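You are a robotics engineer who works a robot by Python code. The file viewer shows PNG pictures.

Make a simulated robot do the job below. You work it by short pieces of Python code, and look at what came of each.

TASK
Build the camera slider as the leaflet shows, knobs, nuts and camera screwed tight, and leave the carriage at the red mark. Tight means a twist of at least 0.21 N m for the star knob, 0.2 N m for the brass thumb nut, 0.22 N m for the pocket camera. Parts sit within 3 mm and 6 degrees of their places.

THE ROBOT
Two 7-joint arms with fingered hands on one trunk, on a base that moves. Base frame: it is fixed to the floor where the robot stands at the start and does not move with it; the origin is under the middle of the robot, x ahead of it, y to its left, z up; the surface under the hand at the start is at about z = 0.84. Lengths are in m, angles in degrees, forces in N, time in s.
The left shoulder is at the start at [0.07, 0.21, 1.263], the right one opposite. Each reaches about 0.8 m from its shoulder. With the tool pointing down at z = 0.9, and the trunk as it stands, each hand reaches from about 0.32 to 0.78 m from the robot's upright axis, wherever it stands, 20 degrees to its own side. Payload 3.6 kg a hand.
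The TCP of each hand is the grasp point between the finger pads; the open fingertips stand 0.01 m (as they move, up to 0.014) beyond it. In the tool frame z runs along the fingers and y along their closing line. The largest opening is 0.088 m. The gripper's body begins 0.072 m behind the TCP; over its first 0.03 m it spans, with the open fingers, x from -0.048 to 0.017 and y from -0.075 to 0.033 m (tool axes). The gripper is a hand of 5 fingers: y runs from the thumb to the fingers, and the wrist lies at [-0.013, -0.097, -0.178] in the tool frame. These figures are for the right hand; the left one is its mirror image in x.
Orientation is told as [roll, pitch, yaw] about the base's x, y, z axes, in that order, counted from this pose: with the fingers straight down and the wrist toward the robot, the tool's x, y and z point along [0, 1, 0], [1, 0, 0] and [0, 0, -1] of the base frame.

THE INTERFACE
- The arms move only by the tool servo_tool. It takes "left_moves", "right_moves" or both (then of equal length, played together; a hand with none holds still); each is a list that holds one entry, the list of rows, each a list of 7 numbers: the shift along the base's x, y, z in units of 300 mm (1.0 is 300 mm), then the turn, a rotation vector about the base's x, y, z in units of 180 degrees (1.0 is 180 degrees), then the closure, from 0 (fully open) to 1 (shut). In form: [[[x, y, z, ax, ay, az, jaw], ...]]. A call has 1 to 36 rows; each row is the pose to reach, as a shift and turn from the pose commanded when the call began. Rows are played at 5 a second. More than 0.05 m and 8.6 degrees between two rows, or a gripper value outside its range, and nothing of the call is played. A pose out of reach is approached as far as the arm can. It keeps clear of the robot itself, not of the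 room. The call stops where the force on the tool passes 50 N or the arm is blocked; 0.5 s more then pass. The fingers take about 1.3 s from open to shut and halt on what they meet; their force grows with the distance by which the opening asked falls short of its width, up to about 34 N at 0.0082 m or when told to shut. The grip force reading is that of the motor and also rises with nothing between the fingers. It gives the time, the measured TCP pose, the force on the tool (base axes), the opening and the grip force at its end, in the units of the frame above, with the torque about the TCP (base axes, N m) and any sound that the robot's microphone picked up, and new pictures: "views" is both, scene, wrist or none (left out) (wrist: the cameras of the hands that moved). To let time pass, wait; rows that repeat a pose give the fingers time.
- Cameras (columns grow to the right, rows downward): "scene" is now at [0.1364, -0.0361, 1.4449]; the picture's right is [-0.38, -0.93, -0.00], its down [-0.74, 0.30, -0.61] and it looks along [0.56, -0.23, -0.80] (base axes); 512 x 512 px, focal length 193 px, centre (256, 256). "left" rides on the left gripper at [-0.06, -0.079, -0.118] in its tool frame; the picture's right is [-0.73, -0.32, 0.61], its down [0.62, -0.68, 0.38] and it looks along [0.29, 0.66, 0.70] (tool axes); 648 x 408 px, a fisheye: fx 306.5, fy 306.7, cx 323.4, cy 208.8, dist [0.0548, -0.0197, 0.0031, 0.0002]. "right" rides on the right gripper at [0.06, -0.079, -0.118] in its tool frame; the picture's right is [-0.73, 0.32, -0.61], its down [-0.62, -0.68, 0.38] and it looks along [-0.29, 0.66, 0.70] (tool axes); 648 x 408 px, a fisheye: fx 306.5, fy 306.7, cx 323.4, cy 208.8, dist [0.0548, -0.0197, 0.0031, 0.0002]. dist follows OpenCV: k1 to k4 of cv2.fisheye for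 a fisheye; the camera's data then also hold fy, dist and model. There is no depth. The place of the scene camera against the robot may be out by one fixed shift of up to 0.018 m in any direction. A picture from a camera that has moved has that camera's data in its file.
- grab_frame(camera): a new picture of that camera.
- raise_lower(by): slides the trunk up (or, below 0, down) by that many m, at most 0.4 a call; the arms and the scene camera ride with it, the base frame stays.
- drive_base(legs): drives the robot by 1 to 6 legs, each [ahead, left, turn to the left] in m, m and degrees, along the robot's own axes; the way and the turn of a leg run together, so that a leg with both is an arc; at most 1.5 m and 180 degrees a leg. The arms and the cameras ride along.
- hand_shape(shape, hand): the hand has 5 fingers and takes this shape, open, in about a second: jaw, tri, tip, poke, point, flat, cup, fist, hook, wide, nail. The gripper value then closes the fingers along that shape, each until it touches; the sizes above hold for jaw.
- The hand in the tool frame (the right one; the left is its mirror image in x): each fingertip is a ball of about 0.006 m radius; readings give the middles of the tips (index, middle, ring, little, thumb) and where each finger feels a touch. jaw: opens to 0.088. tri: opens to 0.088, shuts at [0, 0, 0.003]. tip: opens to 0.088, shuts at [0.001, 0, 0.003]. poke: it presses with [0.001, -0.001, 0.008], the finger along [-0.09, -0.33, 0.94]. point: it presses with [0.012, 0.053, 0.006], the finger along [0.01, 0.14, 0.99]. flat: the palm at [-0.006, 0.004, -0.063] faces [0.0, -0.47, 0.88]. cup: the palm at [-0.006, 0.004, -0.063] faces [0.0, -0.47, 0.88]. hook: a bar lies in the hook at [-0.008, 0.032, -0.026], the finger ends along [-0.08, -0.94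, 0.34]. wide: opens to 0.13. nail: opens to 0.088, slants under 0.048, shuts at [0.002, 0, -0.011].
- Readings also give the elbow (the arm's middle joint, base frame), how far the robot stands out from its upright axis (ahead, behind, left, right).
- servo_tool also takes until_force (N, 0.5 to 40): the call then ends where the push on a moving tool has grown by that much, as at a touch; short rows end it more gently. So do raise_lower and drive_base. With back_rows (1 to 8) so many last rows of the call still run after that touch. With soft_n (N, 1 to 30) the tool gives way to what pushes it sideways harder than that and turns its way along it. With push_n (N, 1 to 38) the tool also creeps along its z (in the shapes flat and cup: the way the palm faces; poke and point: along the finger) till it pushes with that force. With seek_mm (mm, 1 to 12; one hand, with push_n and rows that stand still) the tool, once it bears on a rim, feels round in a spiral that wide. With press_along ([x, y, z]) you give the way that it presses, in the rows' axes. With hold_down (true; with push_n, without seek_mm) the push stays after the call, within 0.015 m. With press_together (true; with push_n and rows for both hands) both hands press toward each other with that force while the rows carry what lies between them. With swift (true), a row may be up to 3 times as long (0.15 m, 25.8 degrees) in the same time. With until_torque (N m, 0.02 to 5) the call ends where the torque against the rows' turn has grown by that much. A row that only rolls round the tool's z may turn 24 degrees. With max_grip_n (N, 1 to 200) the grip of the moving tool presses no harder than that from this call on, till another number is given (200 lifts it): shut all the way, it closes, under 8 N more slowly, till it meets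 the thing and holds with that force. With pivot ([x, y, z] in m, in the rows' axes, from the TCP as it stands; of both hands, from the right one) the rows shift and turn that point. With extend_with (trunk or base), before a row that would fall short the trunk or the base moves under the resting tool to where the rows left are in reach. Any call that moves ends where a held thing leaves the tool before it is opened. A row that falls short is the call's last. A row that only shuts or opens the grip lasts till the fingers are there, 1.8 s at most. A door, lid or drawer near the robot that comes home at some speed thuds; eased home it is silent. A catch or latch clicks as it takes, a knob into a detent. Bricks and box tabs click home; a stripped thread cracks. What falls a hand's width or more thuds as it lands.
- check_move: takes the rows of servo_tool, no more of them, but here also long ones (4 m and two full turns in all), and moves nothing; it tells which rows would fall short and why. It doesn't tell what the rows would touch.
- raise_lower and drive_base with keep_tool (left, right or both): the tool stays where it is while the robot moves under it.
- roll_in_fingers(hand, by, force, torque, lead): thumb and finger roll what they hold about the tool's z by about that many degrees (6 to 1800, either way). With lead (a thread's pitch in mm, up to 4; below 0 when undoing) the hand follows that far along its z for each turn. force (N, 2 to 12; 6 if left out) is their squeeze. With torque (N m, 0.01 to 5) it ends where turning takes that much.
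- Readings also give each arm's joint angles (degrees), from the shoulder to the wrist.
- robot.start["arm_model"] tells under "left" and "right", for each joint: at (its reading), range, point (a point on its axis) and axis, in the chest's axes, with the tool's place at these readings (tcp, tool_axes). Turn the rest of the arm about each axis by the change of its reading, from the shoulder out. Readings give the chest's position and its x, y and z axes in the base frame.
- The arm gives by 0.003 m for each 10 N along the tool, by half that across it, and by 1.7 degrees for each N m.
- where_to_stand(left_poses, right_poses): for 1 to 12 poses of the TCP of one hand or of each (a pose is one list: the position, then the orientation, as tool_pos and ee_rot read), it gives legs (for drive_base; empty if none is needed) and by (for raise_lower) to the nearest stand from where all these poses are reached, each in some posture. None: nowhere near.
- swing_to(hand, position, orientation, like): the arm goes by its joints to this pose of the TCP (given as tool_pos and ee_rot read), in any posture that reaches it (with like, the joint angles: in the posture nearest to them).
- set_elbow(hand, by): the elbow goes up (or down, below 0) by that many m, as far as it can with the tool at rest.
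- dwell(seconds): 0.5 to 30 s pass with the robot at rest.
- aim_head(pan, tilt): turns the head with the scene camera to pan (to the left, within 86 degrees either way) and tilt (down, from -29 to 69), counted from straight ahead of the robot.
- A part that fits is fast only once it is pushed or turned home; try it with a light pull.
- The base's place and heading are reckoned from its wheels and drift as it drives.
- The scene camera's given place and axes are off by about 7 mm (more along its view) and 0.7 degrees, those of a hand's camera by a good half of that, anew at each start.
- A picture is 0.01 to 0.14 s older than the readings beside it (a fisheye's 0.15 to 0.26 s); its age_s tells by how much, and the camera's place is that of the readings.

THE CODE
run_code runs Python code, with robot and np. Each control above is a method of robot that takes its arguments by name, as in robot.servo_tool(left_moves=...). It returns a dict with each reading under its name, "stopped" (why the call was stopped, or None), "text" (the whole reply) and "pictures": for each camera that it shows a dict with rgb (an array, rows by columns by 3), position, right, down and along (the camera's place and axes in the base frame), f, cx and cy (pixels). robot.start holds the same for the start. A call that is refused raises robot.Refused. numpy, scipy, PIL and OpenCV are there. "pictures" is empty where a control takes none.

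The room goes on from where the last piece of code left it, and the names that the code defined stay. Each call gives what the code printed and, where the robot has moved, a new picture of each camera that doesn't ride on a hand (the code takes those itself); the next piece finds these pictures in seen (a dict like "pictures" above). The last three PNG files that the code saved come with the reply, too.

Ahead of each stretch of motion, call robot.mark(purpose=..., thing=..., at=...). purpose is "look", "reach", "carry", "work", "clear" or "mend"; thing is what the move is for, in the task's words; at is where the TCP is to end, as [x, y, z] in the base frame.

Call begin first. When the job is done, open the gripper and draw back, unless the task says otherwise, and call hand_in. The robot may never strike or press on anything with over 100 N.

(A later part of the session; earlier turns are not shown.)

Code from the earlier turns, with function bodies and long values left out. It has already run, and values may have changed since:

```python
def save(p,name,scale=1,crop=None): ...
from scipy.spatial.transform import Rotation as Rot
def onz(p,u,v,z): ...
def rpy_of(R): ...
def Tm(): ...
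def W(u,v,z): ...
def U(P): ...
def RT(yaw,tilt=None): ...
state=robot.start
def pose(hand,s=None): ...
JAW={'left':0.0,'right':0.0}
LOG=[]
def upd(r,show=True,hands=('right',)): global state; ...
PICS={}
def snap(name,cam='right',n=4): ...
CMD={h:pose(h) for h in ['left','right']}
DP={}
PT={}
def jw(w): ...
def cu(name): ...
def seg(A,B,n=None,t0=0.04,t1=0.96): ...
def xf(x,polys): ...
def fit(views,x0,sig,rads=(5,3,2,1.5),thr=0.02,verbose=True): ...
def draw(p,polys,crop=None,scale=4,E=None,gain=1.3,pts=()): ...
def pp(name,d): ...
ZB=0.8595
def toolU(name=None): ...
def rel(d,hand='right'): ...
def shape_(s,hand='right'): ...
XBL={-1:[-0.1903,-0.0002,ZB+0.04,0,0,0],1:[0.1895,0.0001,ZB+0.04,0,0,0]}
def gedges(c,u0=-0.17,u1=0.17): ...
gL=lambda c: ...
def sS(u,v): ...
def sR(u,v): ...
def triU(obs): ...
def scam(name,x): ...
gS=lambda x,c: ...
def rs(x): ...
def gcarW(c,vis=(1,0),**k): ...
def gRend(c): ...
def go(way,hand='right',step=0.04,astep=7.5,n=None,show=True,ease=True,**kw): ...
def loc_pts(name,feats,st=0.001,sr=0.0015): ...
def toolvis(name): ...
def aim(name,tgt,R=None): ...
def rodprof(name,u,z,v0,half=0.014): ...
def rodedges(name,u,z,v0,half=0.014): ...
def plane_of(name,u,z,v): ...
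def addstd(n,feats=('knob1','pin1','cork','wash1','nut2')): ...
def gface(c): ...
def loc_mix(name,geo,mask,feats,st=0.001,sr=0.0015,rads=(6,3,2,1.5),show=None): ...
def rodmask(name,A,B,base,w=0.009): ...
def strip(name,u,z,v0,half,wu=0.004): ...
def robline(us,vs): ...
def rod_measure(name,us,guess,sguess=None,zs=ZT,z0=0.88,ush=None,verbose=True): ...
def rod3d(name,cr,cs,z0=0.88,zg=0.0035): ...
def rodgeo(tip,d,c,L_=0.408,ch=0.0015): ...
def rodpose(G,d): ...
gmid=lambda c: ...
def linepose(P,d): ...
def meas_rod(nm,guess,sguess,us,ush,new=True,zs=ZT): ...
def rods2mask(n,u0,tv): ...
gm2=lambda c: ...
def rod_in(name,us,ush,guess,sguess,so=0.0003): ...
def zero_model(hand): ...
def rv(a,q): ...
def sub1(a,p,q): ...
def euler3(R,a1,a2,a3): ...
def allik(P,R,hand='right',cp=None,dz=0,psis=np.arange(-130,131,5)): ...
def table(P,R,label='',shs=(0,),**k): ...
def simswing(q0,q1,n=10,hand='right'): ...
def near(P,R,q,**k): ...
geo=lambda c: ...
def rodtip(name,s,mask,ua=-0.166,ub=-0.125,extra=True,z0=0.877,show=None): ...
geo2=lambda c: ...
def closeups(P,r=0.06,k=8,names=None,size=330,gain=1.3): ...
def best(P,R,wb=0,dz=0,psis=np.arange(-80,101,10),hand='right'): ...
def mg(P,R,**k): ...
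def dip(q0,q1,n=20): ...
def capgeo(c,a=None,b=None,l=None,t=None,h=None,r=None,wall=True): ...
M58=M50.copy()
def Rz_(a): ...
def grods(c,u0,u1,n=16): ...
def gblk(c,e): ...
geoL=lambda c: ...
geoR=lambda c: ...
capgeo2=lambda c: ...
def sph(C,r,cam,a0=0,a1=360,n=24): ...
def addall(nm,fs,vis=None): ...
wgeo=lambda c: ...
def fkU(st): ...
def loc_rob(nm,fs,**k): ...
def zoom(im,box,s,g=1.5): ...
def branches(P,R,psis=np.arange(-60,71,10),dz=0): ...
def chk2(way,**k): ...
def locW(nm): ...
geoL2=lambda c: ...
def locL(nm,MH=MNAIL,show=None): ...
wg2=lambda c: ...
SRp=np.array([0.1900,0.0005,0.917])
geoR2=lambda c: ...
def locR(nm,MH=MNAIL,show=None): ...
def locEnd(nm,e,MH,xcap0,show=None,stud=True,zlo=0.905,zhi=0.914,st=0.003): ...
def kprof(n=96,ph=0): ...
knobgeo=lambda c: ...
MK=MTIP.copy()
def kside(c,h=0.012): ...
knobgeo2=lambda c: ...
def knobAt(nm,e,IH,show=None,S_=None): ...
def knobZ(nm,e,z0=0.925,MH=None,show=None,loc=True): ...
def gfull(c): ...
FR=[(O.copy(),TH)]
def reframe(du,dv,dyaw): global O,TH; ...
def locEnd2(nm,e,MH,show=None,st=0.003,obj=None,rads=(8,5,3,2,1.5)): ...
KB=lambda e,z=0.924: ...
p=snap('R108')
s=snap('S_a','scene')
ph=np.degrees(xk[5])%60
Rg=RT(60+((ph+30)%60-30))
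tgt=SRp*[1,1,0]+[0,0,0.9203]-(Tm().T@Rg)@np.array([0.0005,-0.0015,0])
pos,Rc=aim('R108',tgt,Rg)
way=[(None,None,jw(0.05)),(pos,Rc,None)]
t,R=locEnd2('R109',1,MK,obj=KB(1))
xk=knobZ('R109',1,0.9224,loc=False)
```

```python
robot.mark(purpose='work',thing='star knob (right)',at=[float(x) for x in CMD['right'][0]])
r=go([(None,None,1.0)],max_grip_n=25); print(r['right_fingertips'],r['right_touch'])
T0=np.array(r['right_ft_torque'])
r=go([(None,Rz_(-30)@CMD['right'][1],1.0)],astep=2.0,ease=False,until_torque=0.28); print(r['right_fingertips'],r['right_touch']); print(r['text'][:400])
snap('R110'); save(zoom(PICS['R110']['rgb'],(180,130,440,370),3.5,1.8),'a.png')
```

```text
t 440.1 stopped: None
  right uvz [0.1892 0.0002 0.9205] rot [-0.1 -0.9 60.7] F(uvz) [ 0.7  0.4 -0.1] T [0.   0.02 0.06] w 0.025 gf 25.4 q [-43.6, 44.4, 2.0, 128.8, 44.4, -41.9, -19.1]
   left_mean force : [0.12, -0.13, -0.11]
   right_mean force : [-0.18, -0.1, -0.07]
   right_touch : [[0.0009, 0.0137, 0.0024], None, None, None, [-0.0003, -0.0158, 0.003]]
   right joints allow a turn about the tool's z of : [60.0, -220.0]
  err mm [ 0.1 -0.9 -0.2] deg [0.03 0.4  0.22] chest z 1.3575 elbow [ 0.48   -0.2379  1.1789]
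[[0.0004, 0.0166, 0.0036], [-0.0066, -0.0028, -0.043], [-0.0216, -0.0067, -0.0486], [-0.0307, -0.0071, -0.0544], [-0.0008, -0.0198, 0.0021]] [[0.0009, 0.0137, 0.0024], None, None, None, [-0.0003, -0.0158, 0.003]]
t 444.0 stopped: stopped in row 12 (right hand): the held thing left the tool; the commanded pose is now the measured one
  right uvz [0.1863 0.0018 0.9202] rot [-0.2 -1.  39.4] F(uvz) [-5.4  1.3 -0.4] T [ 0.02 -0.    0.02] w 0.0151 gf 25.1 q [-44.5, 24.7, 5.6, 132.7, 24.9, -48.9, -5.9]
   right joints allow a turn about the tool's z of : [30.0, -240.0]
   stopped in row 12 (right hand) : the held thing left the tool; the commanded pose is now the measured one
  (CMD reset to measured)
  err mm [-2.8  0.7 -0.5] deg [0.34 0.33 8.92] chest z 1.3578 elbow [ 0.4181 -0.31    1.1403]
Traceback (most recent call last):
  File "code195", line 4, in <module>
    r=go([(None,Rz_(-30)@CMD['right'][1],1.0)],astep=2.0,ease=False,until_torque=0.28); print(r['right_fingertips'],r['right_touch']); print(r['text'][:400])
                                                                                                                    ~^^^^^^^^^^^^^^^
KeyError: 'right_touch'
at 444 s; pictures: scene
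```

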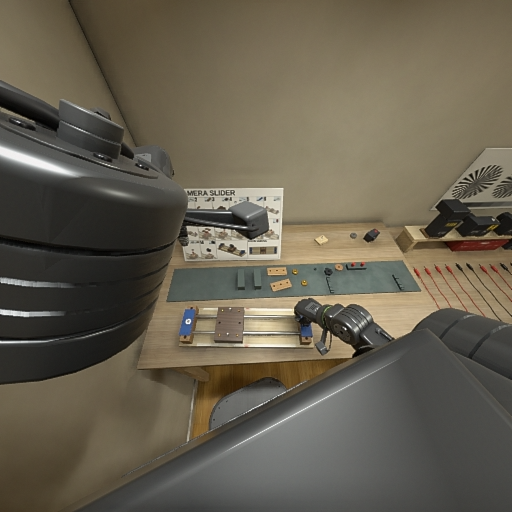

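```python
print(state['text']); print(state['right_fingertips'])
snap('R110'); save(zoom(PICS['R110']['rgb'],(0,0,648,408),1.7,1.6),'a.png')
for l in LOG[-8:]: print(l['t'],l['stopped'],l['text'][:200].replace('\n',' | '))
```

```text
t: 444.0
left_tool_pos: [0.4738, -0.0132, 1.3696]
left_ee_rot: [-1.7, -27.8, -2.1]
left_ft_force: [0.3, 0.5, -0.1]
left_ft_torque: [0.01, 0.02, 0.01]
left_grip_width: 0.0877
left_finger_force: 0.0
left_shape: jaw
left_fingertips: [[-0.0046, 0.0487, 0.0019], [0.0087, 0.0501, 0.0025], [0.0232, 0.0502, 0.0001], [0.0367, 0.0481, -0.0159], [0.0002, -0.0496, 0.0016]]
left_joint angles: [155.3, 15.0, -106.0, 138.1, 76.4, -76.5, 124.6]
left_elbow: [0.3094, 0.2629, 1.6275]
right_tool_pos: [0.3766, -0.2477, 0.9202]
right_ee_rot: [-0.2, -1.0, 17.1]
right_ft_force: [3.3, 4.5, -0.4]
right_ft_torque: [-0.01, -0.02, 0.02]
right_grip_width: 0.0151
right_finger_force: 25.1
right_shape: tip
right_fingertips: [[0.0029, -0.0023, -0.0022], [-0.0062, -0.0016, -0.0495], [-0.0208, -0.0037, -0.0563], [-0.0314, -0.0046, -0.0605], [0.0108, 0.0075, -0.0065]]
right_joint angles: [-44.5, 24.7, 5.6, 132.7, 24.9, -48.9, -5.9]
right_elbow: [0.0002, -0.344, 1.1403]
right joints allow a turn about the tool's z of: [30.0, -240.0]
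trunk travel left (down, up): [-0.894, 0.046]
robot x, y, heading: [0.1012, 0.0006, 0.2]
stands out: [0.425, 0.267, 0.336, 0.408]
chest position: [0.1057, 0.0002, 1.3578]
chest axes: [[1.0, -0.0002, -0.0012], [0.0002, 1.0, 0.0002], [0.0012, -0.0002, 1.0]]
head pan, tilt: [-22.2, 52.6]
stopped in row 12 (right hand): the held thing left the tool; the commanded pose is now the measured one
[[0.0029, -0.0023, -0.0022], [-0.0062, -0.0016, -0.0495], [-0.0208, -0.0037, -0.0563], [-0.0314, -0.0046, -0.0605], [0.0108, 0.0075, -0.0065]]
339.4 None t: 339.4 | left_tool_pos: [0.4735, -0.0139, 1.3695] | left_ee_rot: [-1.5, -27.9, -2.2] | left_ft_force: [0.7, -1.6, 0.2] | left_mean force: [-0.25, -0.28, -0.31] | left_ft_torque: [0.01, 0.04, -0.03] | left_grip_
340.7 stopped in row 4 (right hand): the force on the tool changed by as much as was asked; the commanded pose now lies on the row's line, as far along as the tool got t: 340.7 | left_tool_pos: [0.4736, -0.0138, 1.3695] | left_ee_rot: [-1.5, -27.9, -2.2] | left_ft_force: [-0.5, 0.1, -0.4] | left_ft_torque: [-0.01, -0.03, -0.03] | left_grip_width: 0.0877 | left_finger_force: 0.1
341.2 None t: 341.2 | left_tool_pos: [0.4736, -0.0138, 1.3695] | left_ee_rot: [-1.5, -27.9, -2.2] | left_ft_force: [-0.6, 0.0, -0.5] | left_mean force: [-0.05, 0.21, 0.05] | left_ft_torque: [-0.03, 0.02, 0.0] | left_grip_wi
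363.6 None t: 363.6 | left_tool_pos: [0.474, -0.0141, 1.3694] | left_ee_rot: [-1.5, -27.9, -2.2] | left_ft_force: [0.6, -0.6, 0.1] | left_ft_torque: [0.01, 0.0, 0.0] | left_grip_width: 0.0877 | left_finger_force: 0.1 | left_s
434.5 None t: 434.5 | left_tool_pos: [0.4717, -0.0141, 1.3691] | left_ee_rot: [-1.7, -28.0, -2.2] | left_ft_force: [-0.1, -0.2, 0.4] | left_mean force: [0.09, 0.08, -0.21] | left_ft_torque: [0.01, 0.0, 0.02] | left_grip_wid
437.9 None t: 437.9 | left_tool_pos: [0.4731, -0.0148, 1.3695] | left_ee_rot: [-1.5, -27.9, -2.3] | left_ft_force: [0.5, -0.8, 0.4] | left_ft_torque: [0.0, -0.02, 0.02] | left_grip_width: 0.0877 | left_finger_force: 0.1 | lef
440.1 None t: 440.1 | left_tool_pos: [0.473, -0.0148, 1.3695] | left_ee_rot: [-1.5, -27.9, -2.3] | left_ft_force: [-0.5, 0.5, 0.9] | left_mean force: [0.12, -0.13, -0.11] | left_ft_torque: [0.0, 0.0, 0.01] | left_grip_width
444.0 stopped in row 12 (right hand): the held thing left the tool; the commanded pose is now the measured one t: 444.0 | left_tool_pos: [0.4738, -0.0132, 1.3696] | left_ee_rot: [-1.7, -27.8, -2.1] | left_ft_force: [0.3, 0.5, -0.1] | left_ft_torque: [0.01, 0.02, 0.01] | left_grip_width: 0.0877 | left_finger_force: 0.0 | lef
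at 445 s; pictures: a.png
```

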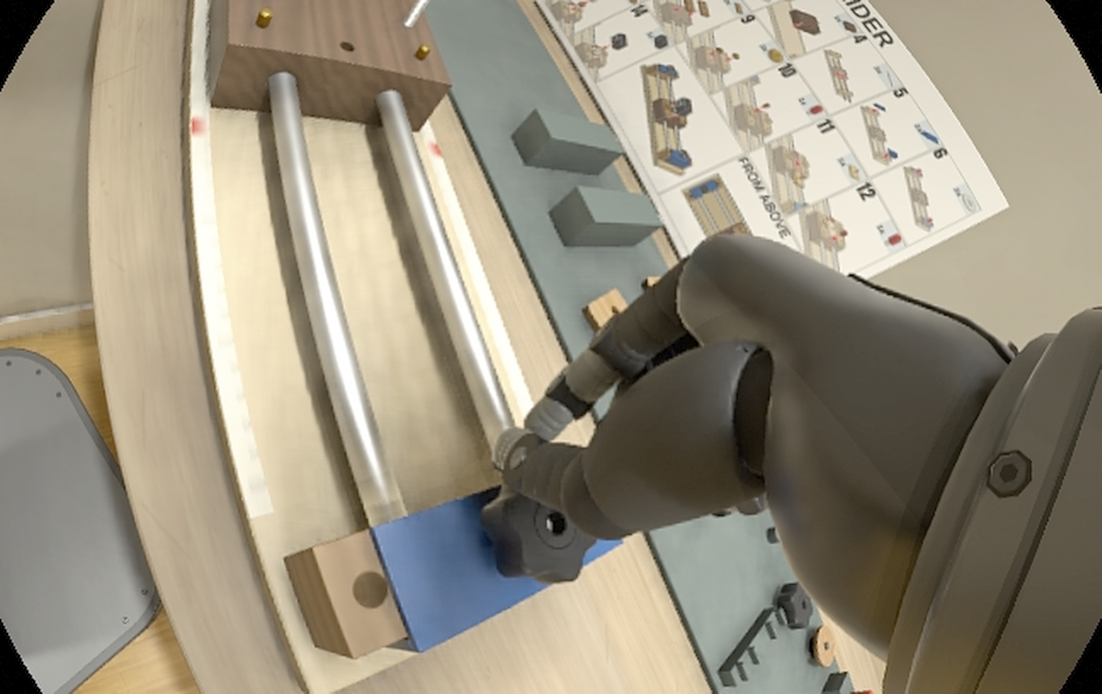

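```python
print(FR)
DP.pop('R110',None); p=cu('R110'); c=p['position']
G=gfull(c) if gfull.__code__.co_argcount==1 else None
save(draw(p,G+xf(np.r_[SRp[:2],0.9224,0,0,0],knobgeo2(0)),crop=(60,0,460,408),scale=2.6,gain=1.5),'a.png')
```

```text
[(array([ 0.4452, -0.085 ,  0.    ]), -20.66), (array([ 0.4455, -0.0746,  0.    ]), -22.27)]
at 445 s; pictures: a.png
```

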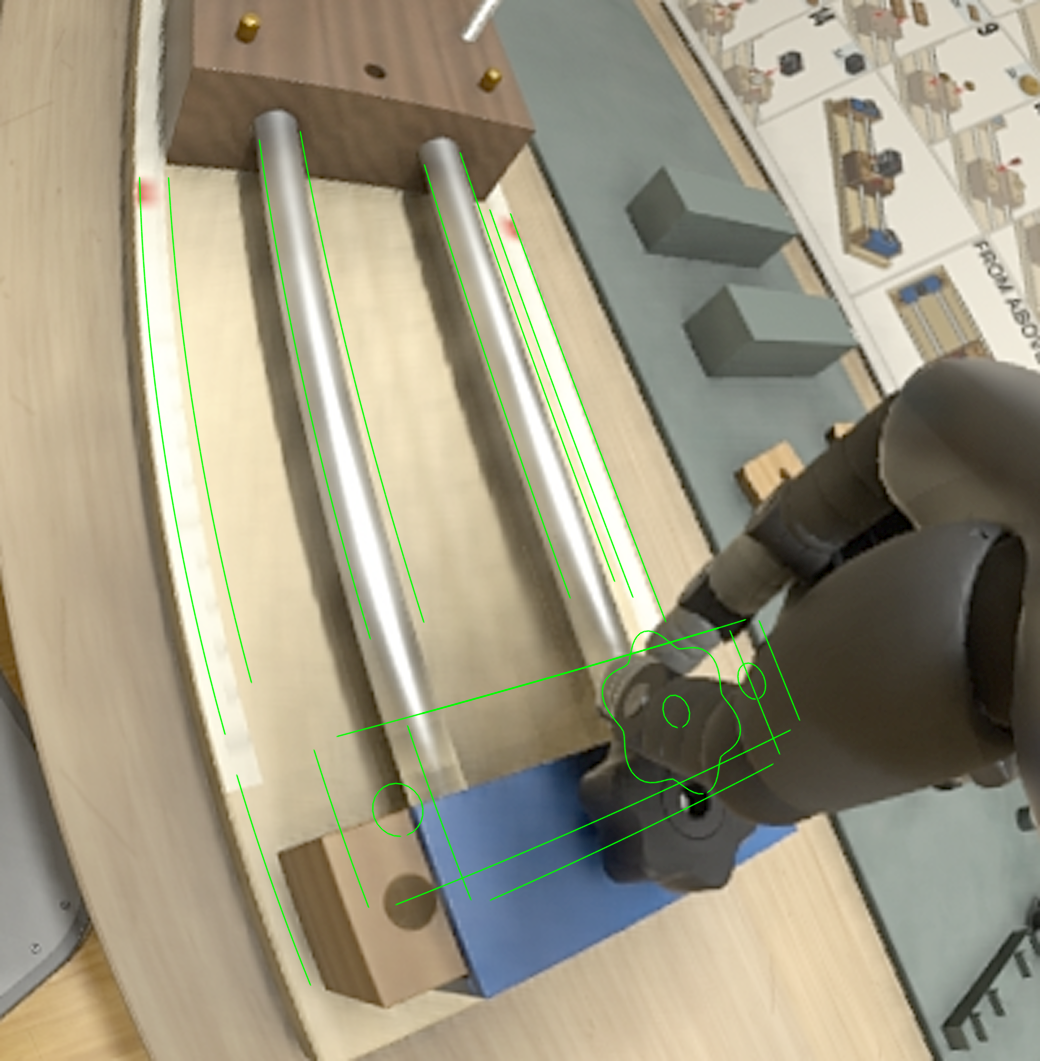

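```python
p=cu('R110')
h=onz(p,60+411/2.6,902/2.6,0.8995); k=onz(p,60+697/2.6,802/2.6,0.9224); print(h,k, XBL[1])
def refit(nm,geo,mask,x0=(0,0,0),rads=(10,6,3,2,1.5),show=None,apply=True):
    """board pose (du,dv,dyaw) from a hand picture, camera as the robot tells"""
    DP.pop(nm,None)
    def g(x,c):
        x6=np.array([x[0],x[1],0,0,0,x[2]]); R=Rot.from_rotvec(x6[3:]).as_matrix(); return xf(x6,geo(R.T@(c-x6[:3])))
    cf=lambda x:pp(nm,np.r_[0,0,x[3],x[4],x[5],0])
    x,sd,E=fit([(cf,g,mask)],np.r_[x0[0],x0[1],np.radians(x0[2]),0,0,0],[0.01,0.01,0.05,0.001,0.003,0.003],rads=rads)
    print(' board',(x[:2]*1000).round(1),np.degrees(x[2]).round(2),'cam z',round(x[3]*1000,1),np.degrees(x[4:]).round(2),'sd',(sd[:2]*1000).round(2))
    if show: q=cf(x); save(draw(q,g(x,q['position']),E=E[0],crop=(60,0,460,408),scale=2.6,gain=1.5),show)
    if apply: reframe(x[0],x[1],np.degrees(x[2]))
    return x
x=refit('R110',gfull,MK,(k[0]-0.19,k[1],0),show='a.png',apply=False)
```

```text
[ 0.2053 -0.0504  0.8995] [ 0.207  -0.0025  0.9224] [0.1895, 0.0001, 0.8995000000000001, 0, 0, 0]
fit n 408 med|e| 0.22 inl 0.91
 board [15.6 -2.3] -0.73 cam z -2.1 [-0.08  0.05] sd [0.2  0.17]
at 445 s; pictures: a.png
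```

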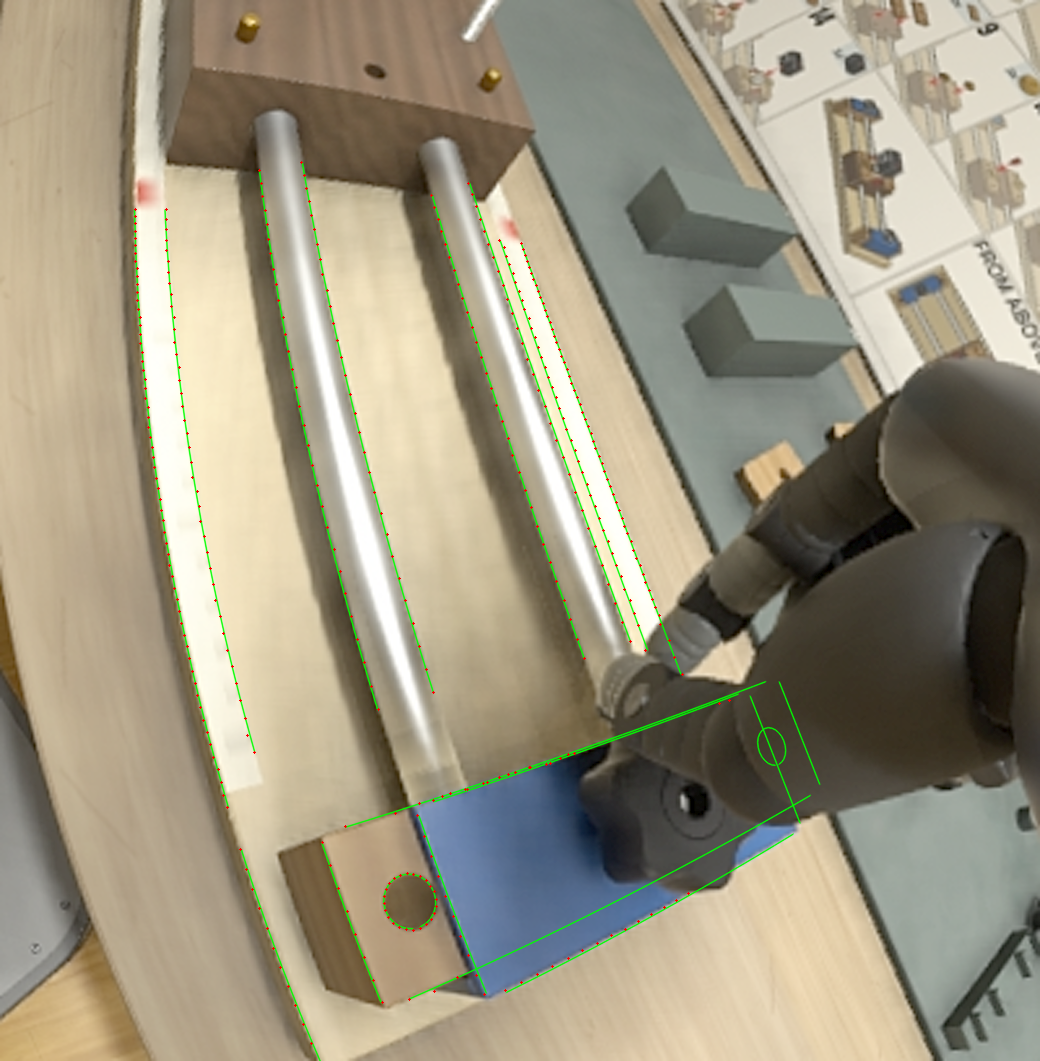

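```python
reframe(x[0],x[1],np.degrees(x[2]))
t,R=locEnd2('R110',1,MK,obj=KB(1)); print(t)
MM=MK.copy(); MM[:290,280:]=1; MM[:312,330:]=1
xk=knobZ('R110',1,0.9224,MH=MM,loc=False)
save(draw(cu('R110'),xf(xk,knobgeo2(0)),crop=(260,240,380,360),scale=7,gain=2.6),'a.png')
print('knob in tool',R.T@(xk[:3]-t)*1000)
for l in LOG:
    if l.get('right_shape')=='tri': print('tri',l['t'],l['right_fingertips']); break
```

```text
frame [ 0.4375 -0.0882  0.    ] -23.003436713269846
fit n 383 med|e| 0.20 inl 0.98
 cam [-0.33 -0.14 -2.11] [-0.05 -0.01 -0.03] cap [189.63  -0.12 903.4 ] -0.23 sd [0.21 0.14 0.19]
[0.17   0.0062 0.9203]
numpy/_core/fromnumeric.py:3860: RuntimeWarning: Mean of empty slice.
  return _methods._mean(a, axis=axis, dtype=dtype,
numpy/_core/_methods.py:144: RuntimeWarning: invalid value encountered in scalar divide
  ret = ret.dtype.type(ret / rcount)
fit n 0 med|e| nan inl nan
 obj mm [190.    0.5 920.4] deg [0. 0. 0.] sd [0.2 0.2 2. ] [0.17 0.17 5.73]
knob in tool [-11.5256 -17.2619  -0.3598]
at 445 s; pictures: a.png
```

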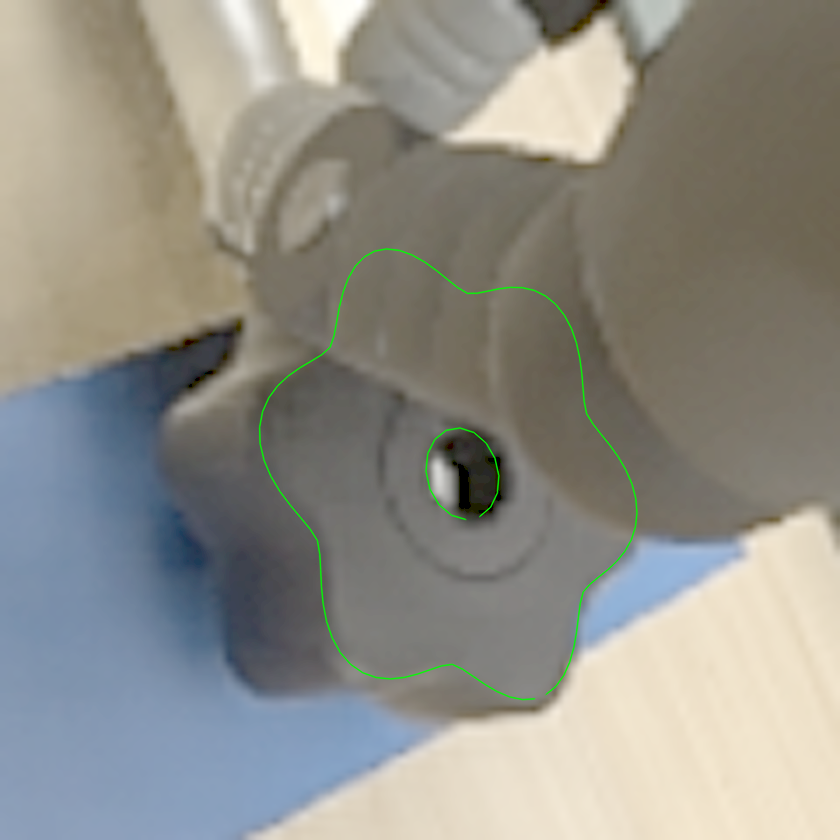

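```python
seenw=[]
for l in LOG:
    if l.get('right_shape')=='jaw' and 0.015<l['right_grip_width']<0.05 and not any(abs(l['right_grip_width']-w)<0.002 for w in seenw):
        seenw.append(l['right_grip_width']); print(l['t'],l['right_grip_width'],l['right_finger_force'],np.round(np.array(l['right_fingertips'])*1000,1).tolist())
Pk=kprof(360)[:,:2]
def contact(xt,side,cx,yaw,ph=0.5):
    a=np.radians(ph); Q=Pk@np.array([[np.cos(a),np.sin(a)],[-np.sin(a),np.cos(a)]]); Rt=(Tm().T@RT(yaw))[:2,:2]; Q=Q@Rt+[cx,0]
    d=0.006**2-(Q[:,0]-xt)**2; ok=d>0
    if not ok.any(): return None
    y=side*Q[ok,1]+np.sqrt(d[ok]); i=y.argmax(); q=Q[ok][i]; n=np.array([xt,side*y[i]])-q
    return round(side*y[i]*1000,1),round(np.degrees(np.arctan2(n[0],side*n[1])))
for cx in(-0.004,-0.0065,-0.009):
    for yaw in(66,72,78,84,90):
        print(cx,yaw,[contact(xt,s,cx,yaw) for xt,s in((0.005,1),(-0.009,1),(-0.023,1),(0,-1))])
```

```text
13.5 0.0398 0.1 [[5.4, 25.1, 3.5], [-9.5, 26.0, 2.5], [-22.7, 28.5, 0.1], [-34.6, 29.4, -9.7], [-0.3, -26.2, 3.0]]
14.7 0.0452 0.1 [[4.5, 29.1, 3.7], [-8.7, 28.2, 2.8], [-24.2, 29.1, 0.4], [-34.6, 30.6, -9.3], [0.7, -29.5, 2.2]]
18.4 0.0232 17.7 [[3.8, 18.9, 4.2], [-10.0, 17.5, 3.6], [-23.6, 17.1, -0.3], [-36.2, 15.8, -10.4], [1.3, -19.5, 2.5]]
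24.2 0.0205 18.2 [[5.2, 17.2, 3.3], [-9.4, 16.3, 3.3], [-23.0, 16.2, 0.0], [-36.3, 16.1, -9.6], [-2.6, -19.7, 2.9]]
74.1 0.0328 0.1 [[4.5, 22.4, 3.7], [-9.1, 22.9, 4.5], [-22.4, 23.3, -0.3], [-35.2, 24.5, -10.6], [-0.1, -21.1, 2.1]]
76.7 0.0279 0.1 [[5.4, 20.2, 2.1], [-8.9, 19.9, 3.0], [-22.9, 21.5, 0.1], [-34.3, 22.7, -9.8], [-0.5, -21.3, 3.4]]
184.5 0.0259 0.1 [[5.4, 19.5, 2.9], [-9.1, 20.4, 4.2], [-23.4, 19.9, 0.5], [-35.9, 20.6, -10.4], [-0.5, -20.4, 2.4]]
187.9 0.0474 0.1 [[5.4, 29.2, 3.1], [-8.5, 30.6, 4.0], [-23.8, 30.6, -0.3], [-35.6, 31.8, -9.6], [-1.1, -30.8, 2.8]]
196.3 0.0304 7.4 [[3.9, 22.1, 2.3], [-9.3, 21.1, 3.5], [-23.0, 20.1, -0.3], [-35.9, 18.4, -9.3], [-0.5, -22.2, 2.6]]
212.5 0.0496 0.0 [[5.1, 29.5, 2.9], [-8.5, 30.3, 4.0], [-23.3, 30.8, -0.2], [-35.7, 32.4, -9.4], [-0.4, -31.6, 2.8]]
-0.004 66 [(np.float64(20.1), 23), (np.float64(19.8), 7), (np.float64(6.3), -50), (np.float64(-19.6), -11)]
-0.004 72 [(np.float64(19.9), 32), (np.float64(19.0), 9), (np.float64(5.1), -52), (np.float64(-18.8), -10)]
-0.004 78 [(np.float64(19.4), 39), (np.float64(18.9), -37), (np.float64(7.5), -89), (np.float64(-19.6), 34)]
-0.004 84 [(np.float64(18.6), 45), (np.float64(19.8), -33), (np.float64(10.7), -69), (np.float64(-20.5), 31)]
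-0.004 90 [(np.float64(17.4), 51), (np.float64(20.7), -30), (np.float64(11.1), -60), (np.float64(-21.1), 25)]
-0.0065 66 [(np.float64(18.5), 41), (np.float64(19.2), 14), (np.float64(13.0), -68), (np.float64(-19.8), -1)]
-0.0065 72 [(np.float64(17.8), 49), (np.float64(19.6), -29), (np.float64(14.2), -59), (np.float64(-19.1), -3)]
-0.0065 78 [(np.float64(16.7), 55), (np.float64(20.5), -26), (np.float64(14.5), -49), (np.float64(-18.3), -5)]
-0.0065 84 [(np.float64(15.4), 14), (np.float64(21.2), -20), (np.float64(14.4), -44), (np.float64(-18.7), 43)]
-0.0065 90 [(np.float64(16.2), 13), (np.float64(21.7), -15), (np.float64(14.0), -40), (np.float64(-19.7), 38)]
-0.009 66 [(np.float64(15.4), 59), (np.float64(19.9), -24), (np.float64(16.9), -45), (np.float64(-19.6), 12)]
-0.009 72 [(np.float64(13.6), 68), (np.float64(20.7), -19), (np.float64(17.0), -37), (np.float64(-19.0), 9)]
-0.009 78 [(np.float64(13.7), 21), (np.float64(21.4), -14), (np.float64(16.7), -31), (np.float64(-18.3), 5)]
-0.009 84 [(np.float64(14.6), 22), (np.float64(21.8), -7), (np.float64(16.2), -26), (np.float64(-17.5), 5)]
-0.009 90 [(np.float64(15.4), 24), (np.float64(22.0), -1), (np.float64(15.5), -23), (np.float64(-17.2), 49)]
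at 445 s; pictures: none, as the robot has not moved
```

```python
Rg=RT(82); kt=np.array([-0.0085,-0.001,-0.0042]); tgt=np.r_[SRp[:2],0.9224]-(Tm().T@Rg)@kt
pos,Rc=aim('R110',tgt,Rg); print(U(pos),tgt)
robot.mark(purpose='mend',thing='star knob (right)',at=[float(x) for x in pos])
go([(rel([-0.002,0,0.004]),None,0.95),(rel([0.002,0,0.021]),None,0.9)])
shape_('jaw')
go([(pos+[0,0,0.016],Rc,jw(0.056)),(pos,Rc,None,0.008)],max_grip_n=30)
robot.dwell(seconds=0.5); snap('R111')
t,R=locEnd2('R111',1,M58,obj=KB(1)); print(t, rpy_of(R), toolU('R111')[0])
xk=knobZ('R111',1,0.9224,MH=M58,loc=False); print('knob in tool',R.T@(xk[:3]-t)*1000)
save(zoom(PICS['R111']['rgb'],(180,130,440,370),3.5,1.8),'a.png')
```

```text
[ 0.1882 -0.0077  0.9181] [ 0.1878 -0.0078  0.9182]
t 446.8 stopped: None
  right uvz [0.1743 0.0078 0.9402] rot [-0.1 -1.2 40.5] F(uvz) [ 1.3 -0.7 -0.4] T [-0.01 -0.   -0.02] w 0.0068 gf 0.0 q [-45.7, 26.2, 7.7, 136.3, 26.5, -51.5, -4.8]
   right joints allow a turn about the tool's z of : [40.0, -240.0]
  err mm [ 1.7  1.5 -1. ] deg [0.09 0.21 0.4 ] chest z 1.3569 elbow [ 0.4114 -0.3012  1.1459]
t 447.7 stopped: None
  right uvz [0.1741 0.0078 0.9402] rot [-0.1 -1.2 40.5] F(uvz) [-0.1  0.6  0.5] T [ 0.   -0.01  0.04] w 0.0793 gf 0.0 q [-45.7, 26.2, 7.7, 136.3, 26.5, -51.5, -4.8]
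[[0.0054, 0.0481, 0.0021], [-0.0099, 0.0438, 0.0043], [-0.0228, 0.0436, 0.0021], [-0.0362, 0.04, -0.0124], [0.0005, -0.0499, 0.0016]]
t 450.7 stopped: None
  right uvz [ 0.1891 -0.0067  0.9173] rot [-0.1  0.1 82.1] F(uvz) [ 1.1 -0.6  0.2] T [-0.01 -0.01  0.02] w 0.0567 gf 0.0 q [-43.6, 61.1, -2.4, 125.2, 66.1, -35.8, -41.3]
   right joints allow a turn about the tool's z of : [80.0, -190.0]
  err mm [ 0.8  1.  -0.8] deg [ 0.04 -0.02  0.31] chest z 1.3573 elbow [ 0.4974 -0.1667  1.2303]
fit n 259 med|e| 0.13 inl 0.95
 cam [ 1.44 -1.49 -2.49] [ 0.09  0.21 -0.09] cap [189.62  -0.1  903.46] -0.28 sd [0.22 0.22 0.25]
[ 0.1892 -0.0094  0.9165] [ -0.1192  -0.1632 172.0733] [ 0.1891 -0.0067  0.9173]
fit n 16 med|e| 0.13 inl 1.00
 obj mm [189.97   0.49 921.28] deg [ 0.   -0.   56.48] sd [0.19 0.19 0.29] [0.17 0.17 1.34]
knob in tool [-9.8706  0.6046 -4.7649]
at 451 s; pictures: scene, a.png
```

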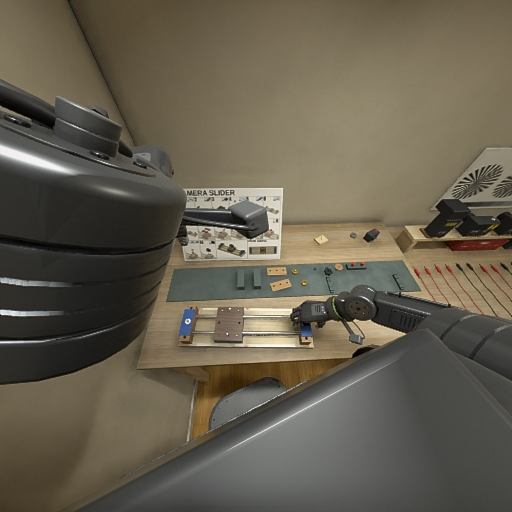

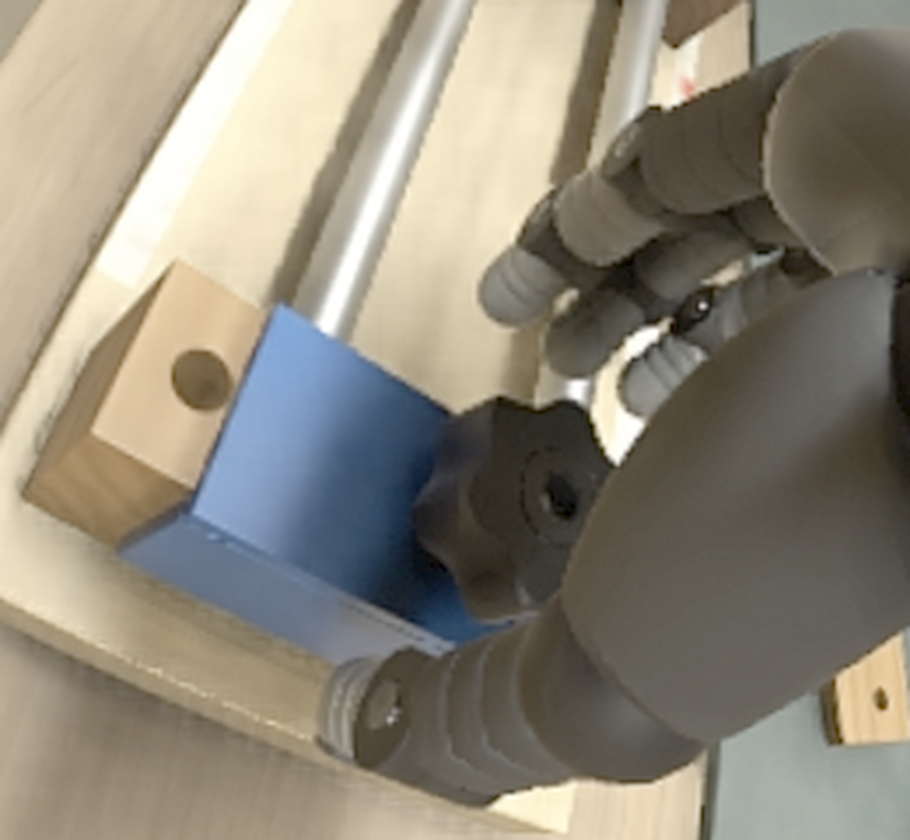

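```python
robot.mark(purpose='work',thing='star knob (right)',at=[float(x) for x in CMD['right'][0]])
pos=CMD['right'][0]+CMD['right'][1]@np.array([-0.001,0.0012,-0.0005])
r=go([(pos,None,jw(0.05)),(None,None,1.0)],max_grip_n=30)
def kT(r,kt):
    p,R=pose('right',r); F=np.array(r['right_ft_force']); T=np.array(r['right_ft_torque']); d=R@np.array(kt)
    return (T-np.cross(d,F))[2]
print('tips',np.round(np.array(r['right_fingertips'])*1000,1).tolist()); print('twist',kT(r,kt))
snap('R112'); save(zoom(PICS['R112']['rgb'],(180,130,440,370),3.5,1.8),'a.png')
```

```text
t 453.8 stopped: None
  right uvz [ 0.1878 -0.0086  0.9187] rot [ 0.1 -0.1 82.2] F(uvz) [-4.5 -2.7 -0.4] T [0.05 0.05 0.03] w 0.0168 gf 30.3 q [-43.3, 61.0, -2.7, 125.2, 66.1, -35.9, -41.3]
   right_touch : [None, [-0.0108, 0.0162, 0.0029], [-0.0226, 0.0122, 0.0001], None, [0.0032, -0.001, -0.0005]]
   right joints allow a turn about the tool's z of : [80.0, -200.0]
  err mm [ 0.6 -2.   0.1] deg [-0.13  0.21  0.41] chest z 1.3578 elbow [ 0.4944 -0.1661  1.2292]
tips [[5.4, 1.2, 0.3], [-8.7, 20.1, 3.3], [-23.7, 14.7, 0.2], [-35.7, 34.2, -9.3], [5.7, -3.4, -1.7]]
twist -0.0016617027003441448
at 454 s; pictures: scene, a.png
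```

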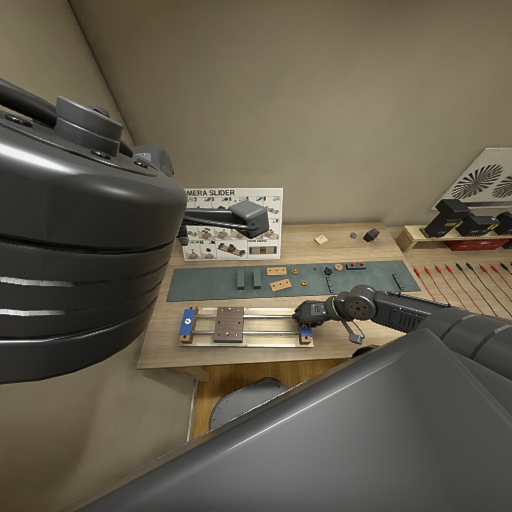

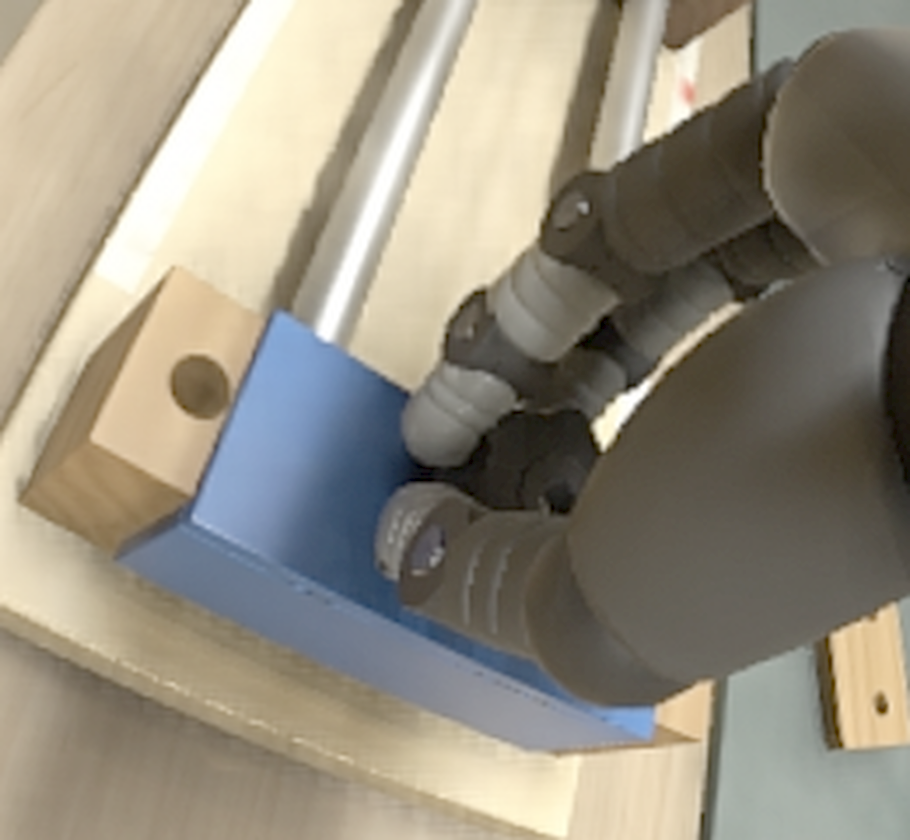

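```python
r=robot.dwell(seconds=0.5); upd(r); snap('R113')
t,R=locEnd2('R113',1,M58,obj=KB(1),show='b.png'); print(t, rpy_of(R), toolU('R113')[0]); print('knob in tool',R.T@(np.r_[SRp[:2],0.9224]-t)*1000)
print('tips',np.round(np.array(r['right_fingertips'])*1000,1).tolist())
a=draw(cu('R111'),xf(np.r_[SRp[:2],0.9224,0,0,0],knobgeo2(0)),crop=(270,210,380,320),scale=6,gain=3)
b=draw(cu('R113'),xf(np.r_[SRp[:2],0.9224,0,0,0],knobgeo2(0)),crop=(270,210,380,320),scale=6,gain=3)
save(np.hstack([a,b]),'a.png')
```

```text
t 454.3 stopped: None
  right uvz [ 0.1851 -0.0064  0.9186] rot [ 0.2  0.2 82.2] F(uvz) [-7.7 -2.8 -0.8] T [-0.07 -0.02  0.1 ] w 0.0106 gf 29.4 q [-42.9, 61.0, -2.9, 125.3, 66.0, -36.2, -41.0]
   left_mean force : [-0.19, -0.14, -0.2]
   right_mean force : [0.14, 6.6, -0.39]
   right_touch : [None, [-0.0108, 0.0116, 0.0025], [-0.0214, 0.0097, 0.0001], None, None]
fit n 275 med|e| 0.15 inl 0.94
 cam [ 0.09 -5.3  -1.67] [ 0.18  0.21 -0.53] cap [189.68  -0.08 903.45] -0.27 sd [0.23 0.22 0.24]
[ 0.1844 -0.0125  0.9177] [ -0.134   -0.2201 171.704 ] [ 0.1851 -0.0064  0.9186]
knob in tool [-13.7178  -3.6089  -4.6763]
tips [[4.7, 4.6, 2.2], [-9.4, 14.5, 3.8], [-24.1, 12.6, -0.2], [-35.7, 34.2, -9.3], [6.2, 2.1, -3.1]]
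at 454 s; pictures: scene, b.png, a.png
```

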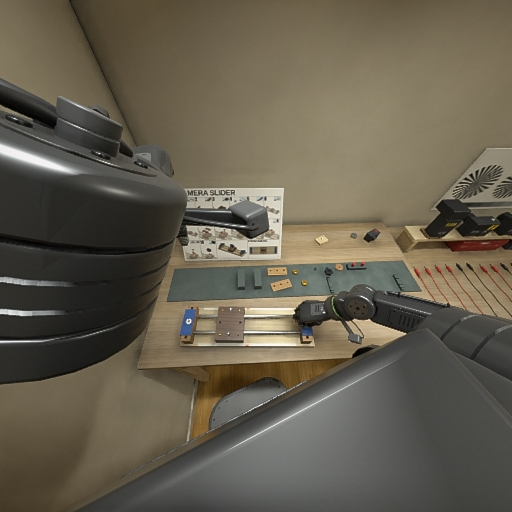

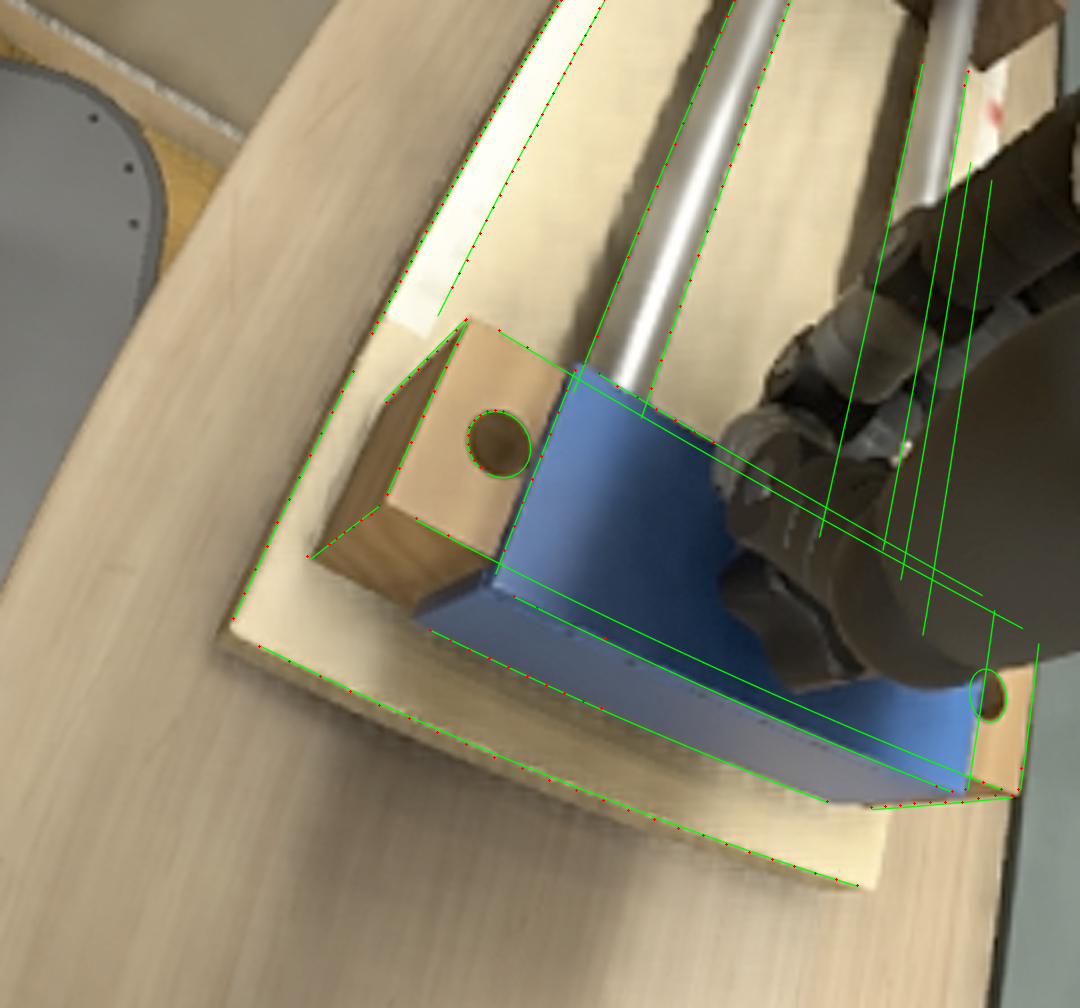

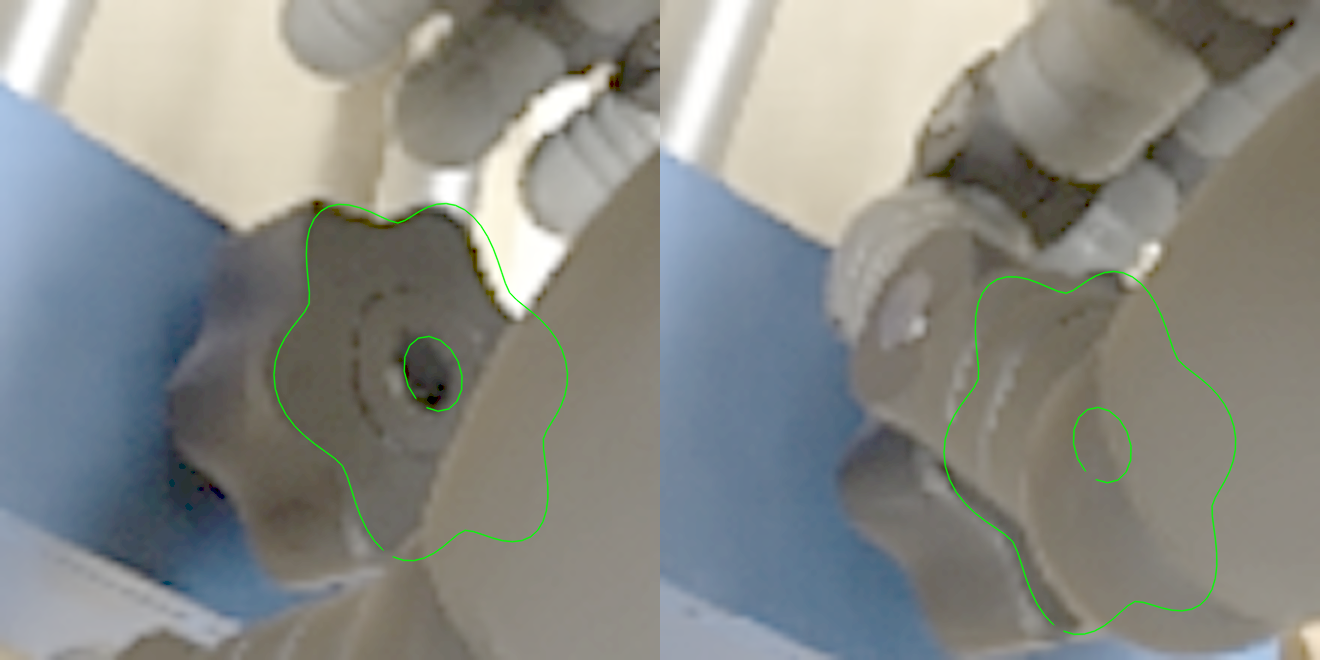

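```python
x=refit('R113',lambda c:gblk(c,1)[:6]+gedges(c,0.03,0.17)[:4]+grods(c,0.03,0.16,30)+[seg((0.2197,-0.0645,ZB),(0.2197,0.0645,ZB),24)],M58,(0.0,0.0,1.2),apply=False)
kw_=W(*(xf(np.array([x[0],x[1],0,0,0,x[2]]),[np.array([[0.19,0.0005,0.9224]])])[0][0])); print(U(kw_))
kt=np.array([-0.003,-0.0005,-0.0045]); Rc=CMD['right'][1]; pos=kw_-Rc@kt+[0,0,0.001]; print(U(pos),U(CMD['right'][0]))
robot.mark(purpose='mend',thing='star knob (right)',at=[float(x) for x in pos])
go([(None,None,jw(0.056))]); go([(pos,None,None)])
robot.dwell(seconds=0.5); snap('R114')
x=refit('R114',lambda c:gblk(c,1)[:6]+gedges(c,0.03,0.17)[:4]+grods(c,0.03,0.16,30)+[seg((0.2197,-0.0645,ZB),(0.2197,0.0645,ZB),24)],M58,(x[0],x[1],np.degrees(x[2])),show='b.png')
t,R=locEnd2('R114',1,M58,obj=KB(1)); print('knob in tool',R.T@(np.r_[SRp[:2],0.9224]-t)*1000)
save(draw(cu('R114'),xf(np.r_[SRp[:2],0.9224,0,0,0],knobgeo2(0)),crop=(250,190,380,320),scale=6,gain=3),'a.png')
```

```text
fit n 231 med|e| 0.10 inl 0.97
 board [-0.9  2.9] 0.52 cam z -2.1 [0.15 0.32] sd [0.23 0.34]
[0.189  0.0051 0.9224]
[0.1881 0.0022 0.9189] [ 0.1872 -0.0066  0.9186]
t 456.1 stopped: None
  right uvz [ 0.1865 -0.0077  0.9195] rot [-0.1  0.1 82.1] F(uvz) [-0.  -0.4 -0.2] T [0.01 0.01 0.03] w 0.0572 gf 0.0 q [-43.2, 60.8, -2.7, 125.5, 65.5, -36.2, -40.6]
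   left_mean force : [0.11, 0.06, 0.02]
   right_mean force : [1.05, 2.69, -0.21]
   right joints allow a turn about the tool's z of : [80.0, -200.0]
  err mm [-0.6 -1.1  0.9] deg [ 0.04 -0.02  0.31] chest z 1.3567 elbow [ 0.4941 -0.1665  1.2283]
t 456.9 stopped: None
  right uvz [0.1894 0.0021 0.9196] rot [-0.   0.1 82.1] F(uvz) [-0.7  0.1  0.8] T [ 0.02 -0.03  0.04] w 0.0572 gf 0.1 q [-41.6, 61.8, -3.0, 124.1, 67.8, -36.2, -41.9]
   right joints allow a turn about the tool's z of : [80.0, -200.0]
  err mm [ 1.2 -0.1  0.7] deg [-0.06 -0.    0.31] chest z 1.3568 elbow [ 0.493  -0.1599  1.2302]
fit n 231 med|e| 0.12 inl 0.94
 board [1.5 2.8] 0.71 cam z -2.0 [-0.    0.27] sd [0.22 0.36]
frame [ 0.4395 -0.0907  0.    ] -22.293026074388845
fit n 273 med|e| 0.12 inl 0.96
 cam [-0.09 -0.12 -1.96] [0.05 0.24 0.01] cap [189.78  -0.02 903.49] -0.44 sd [0.2  0.22 0.25]
knob in tool [-3.9725 -2.6853 -4.5802]
at 457 s; pictures: scene, b.png, a.png
```

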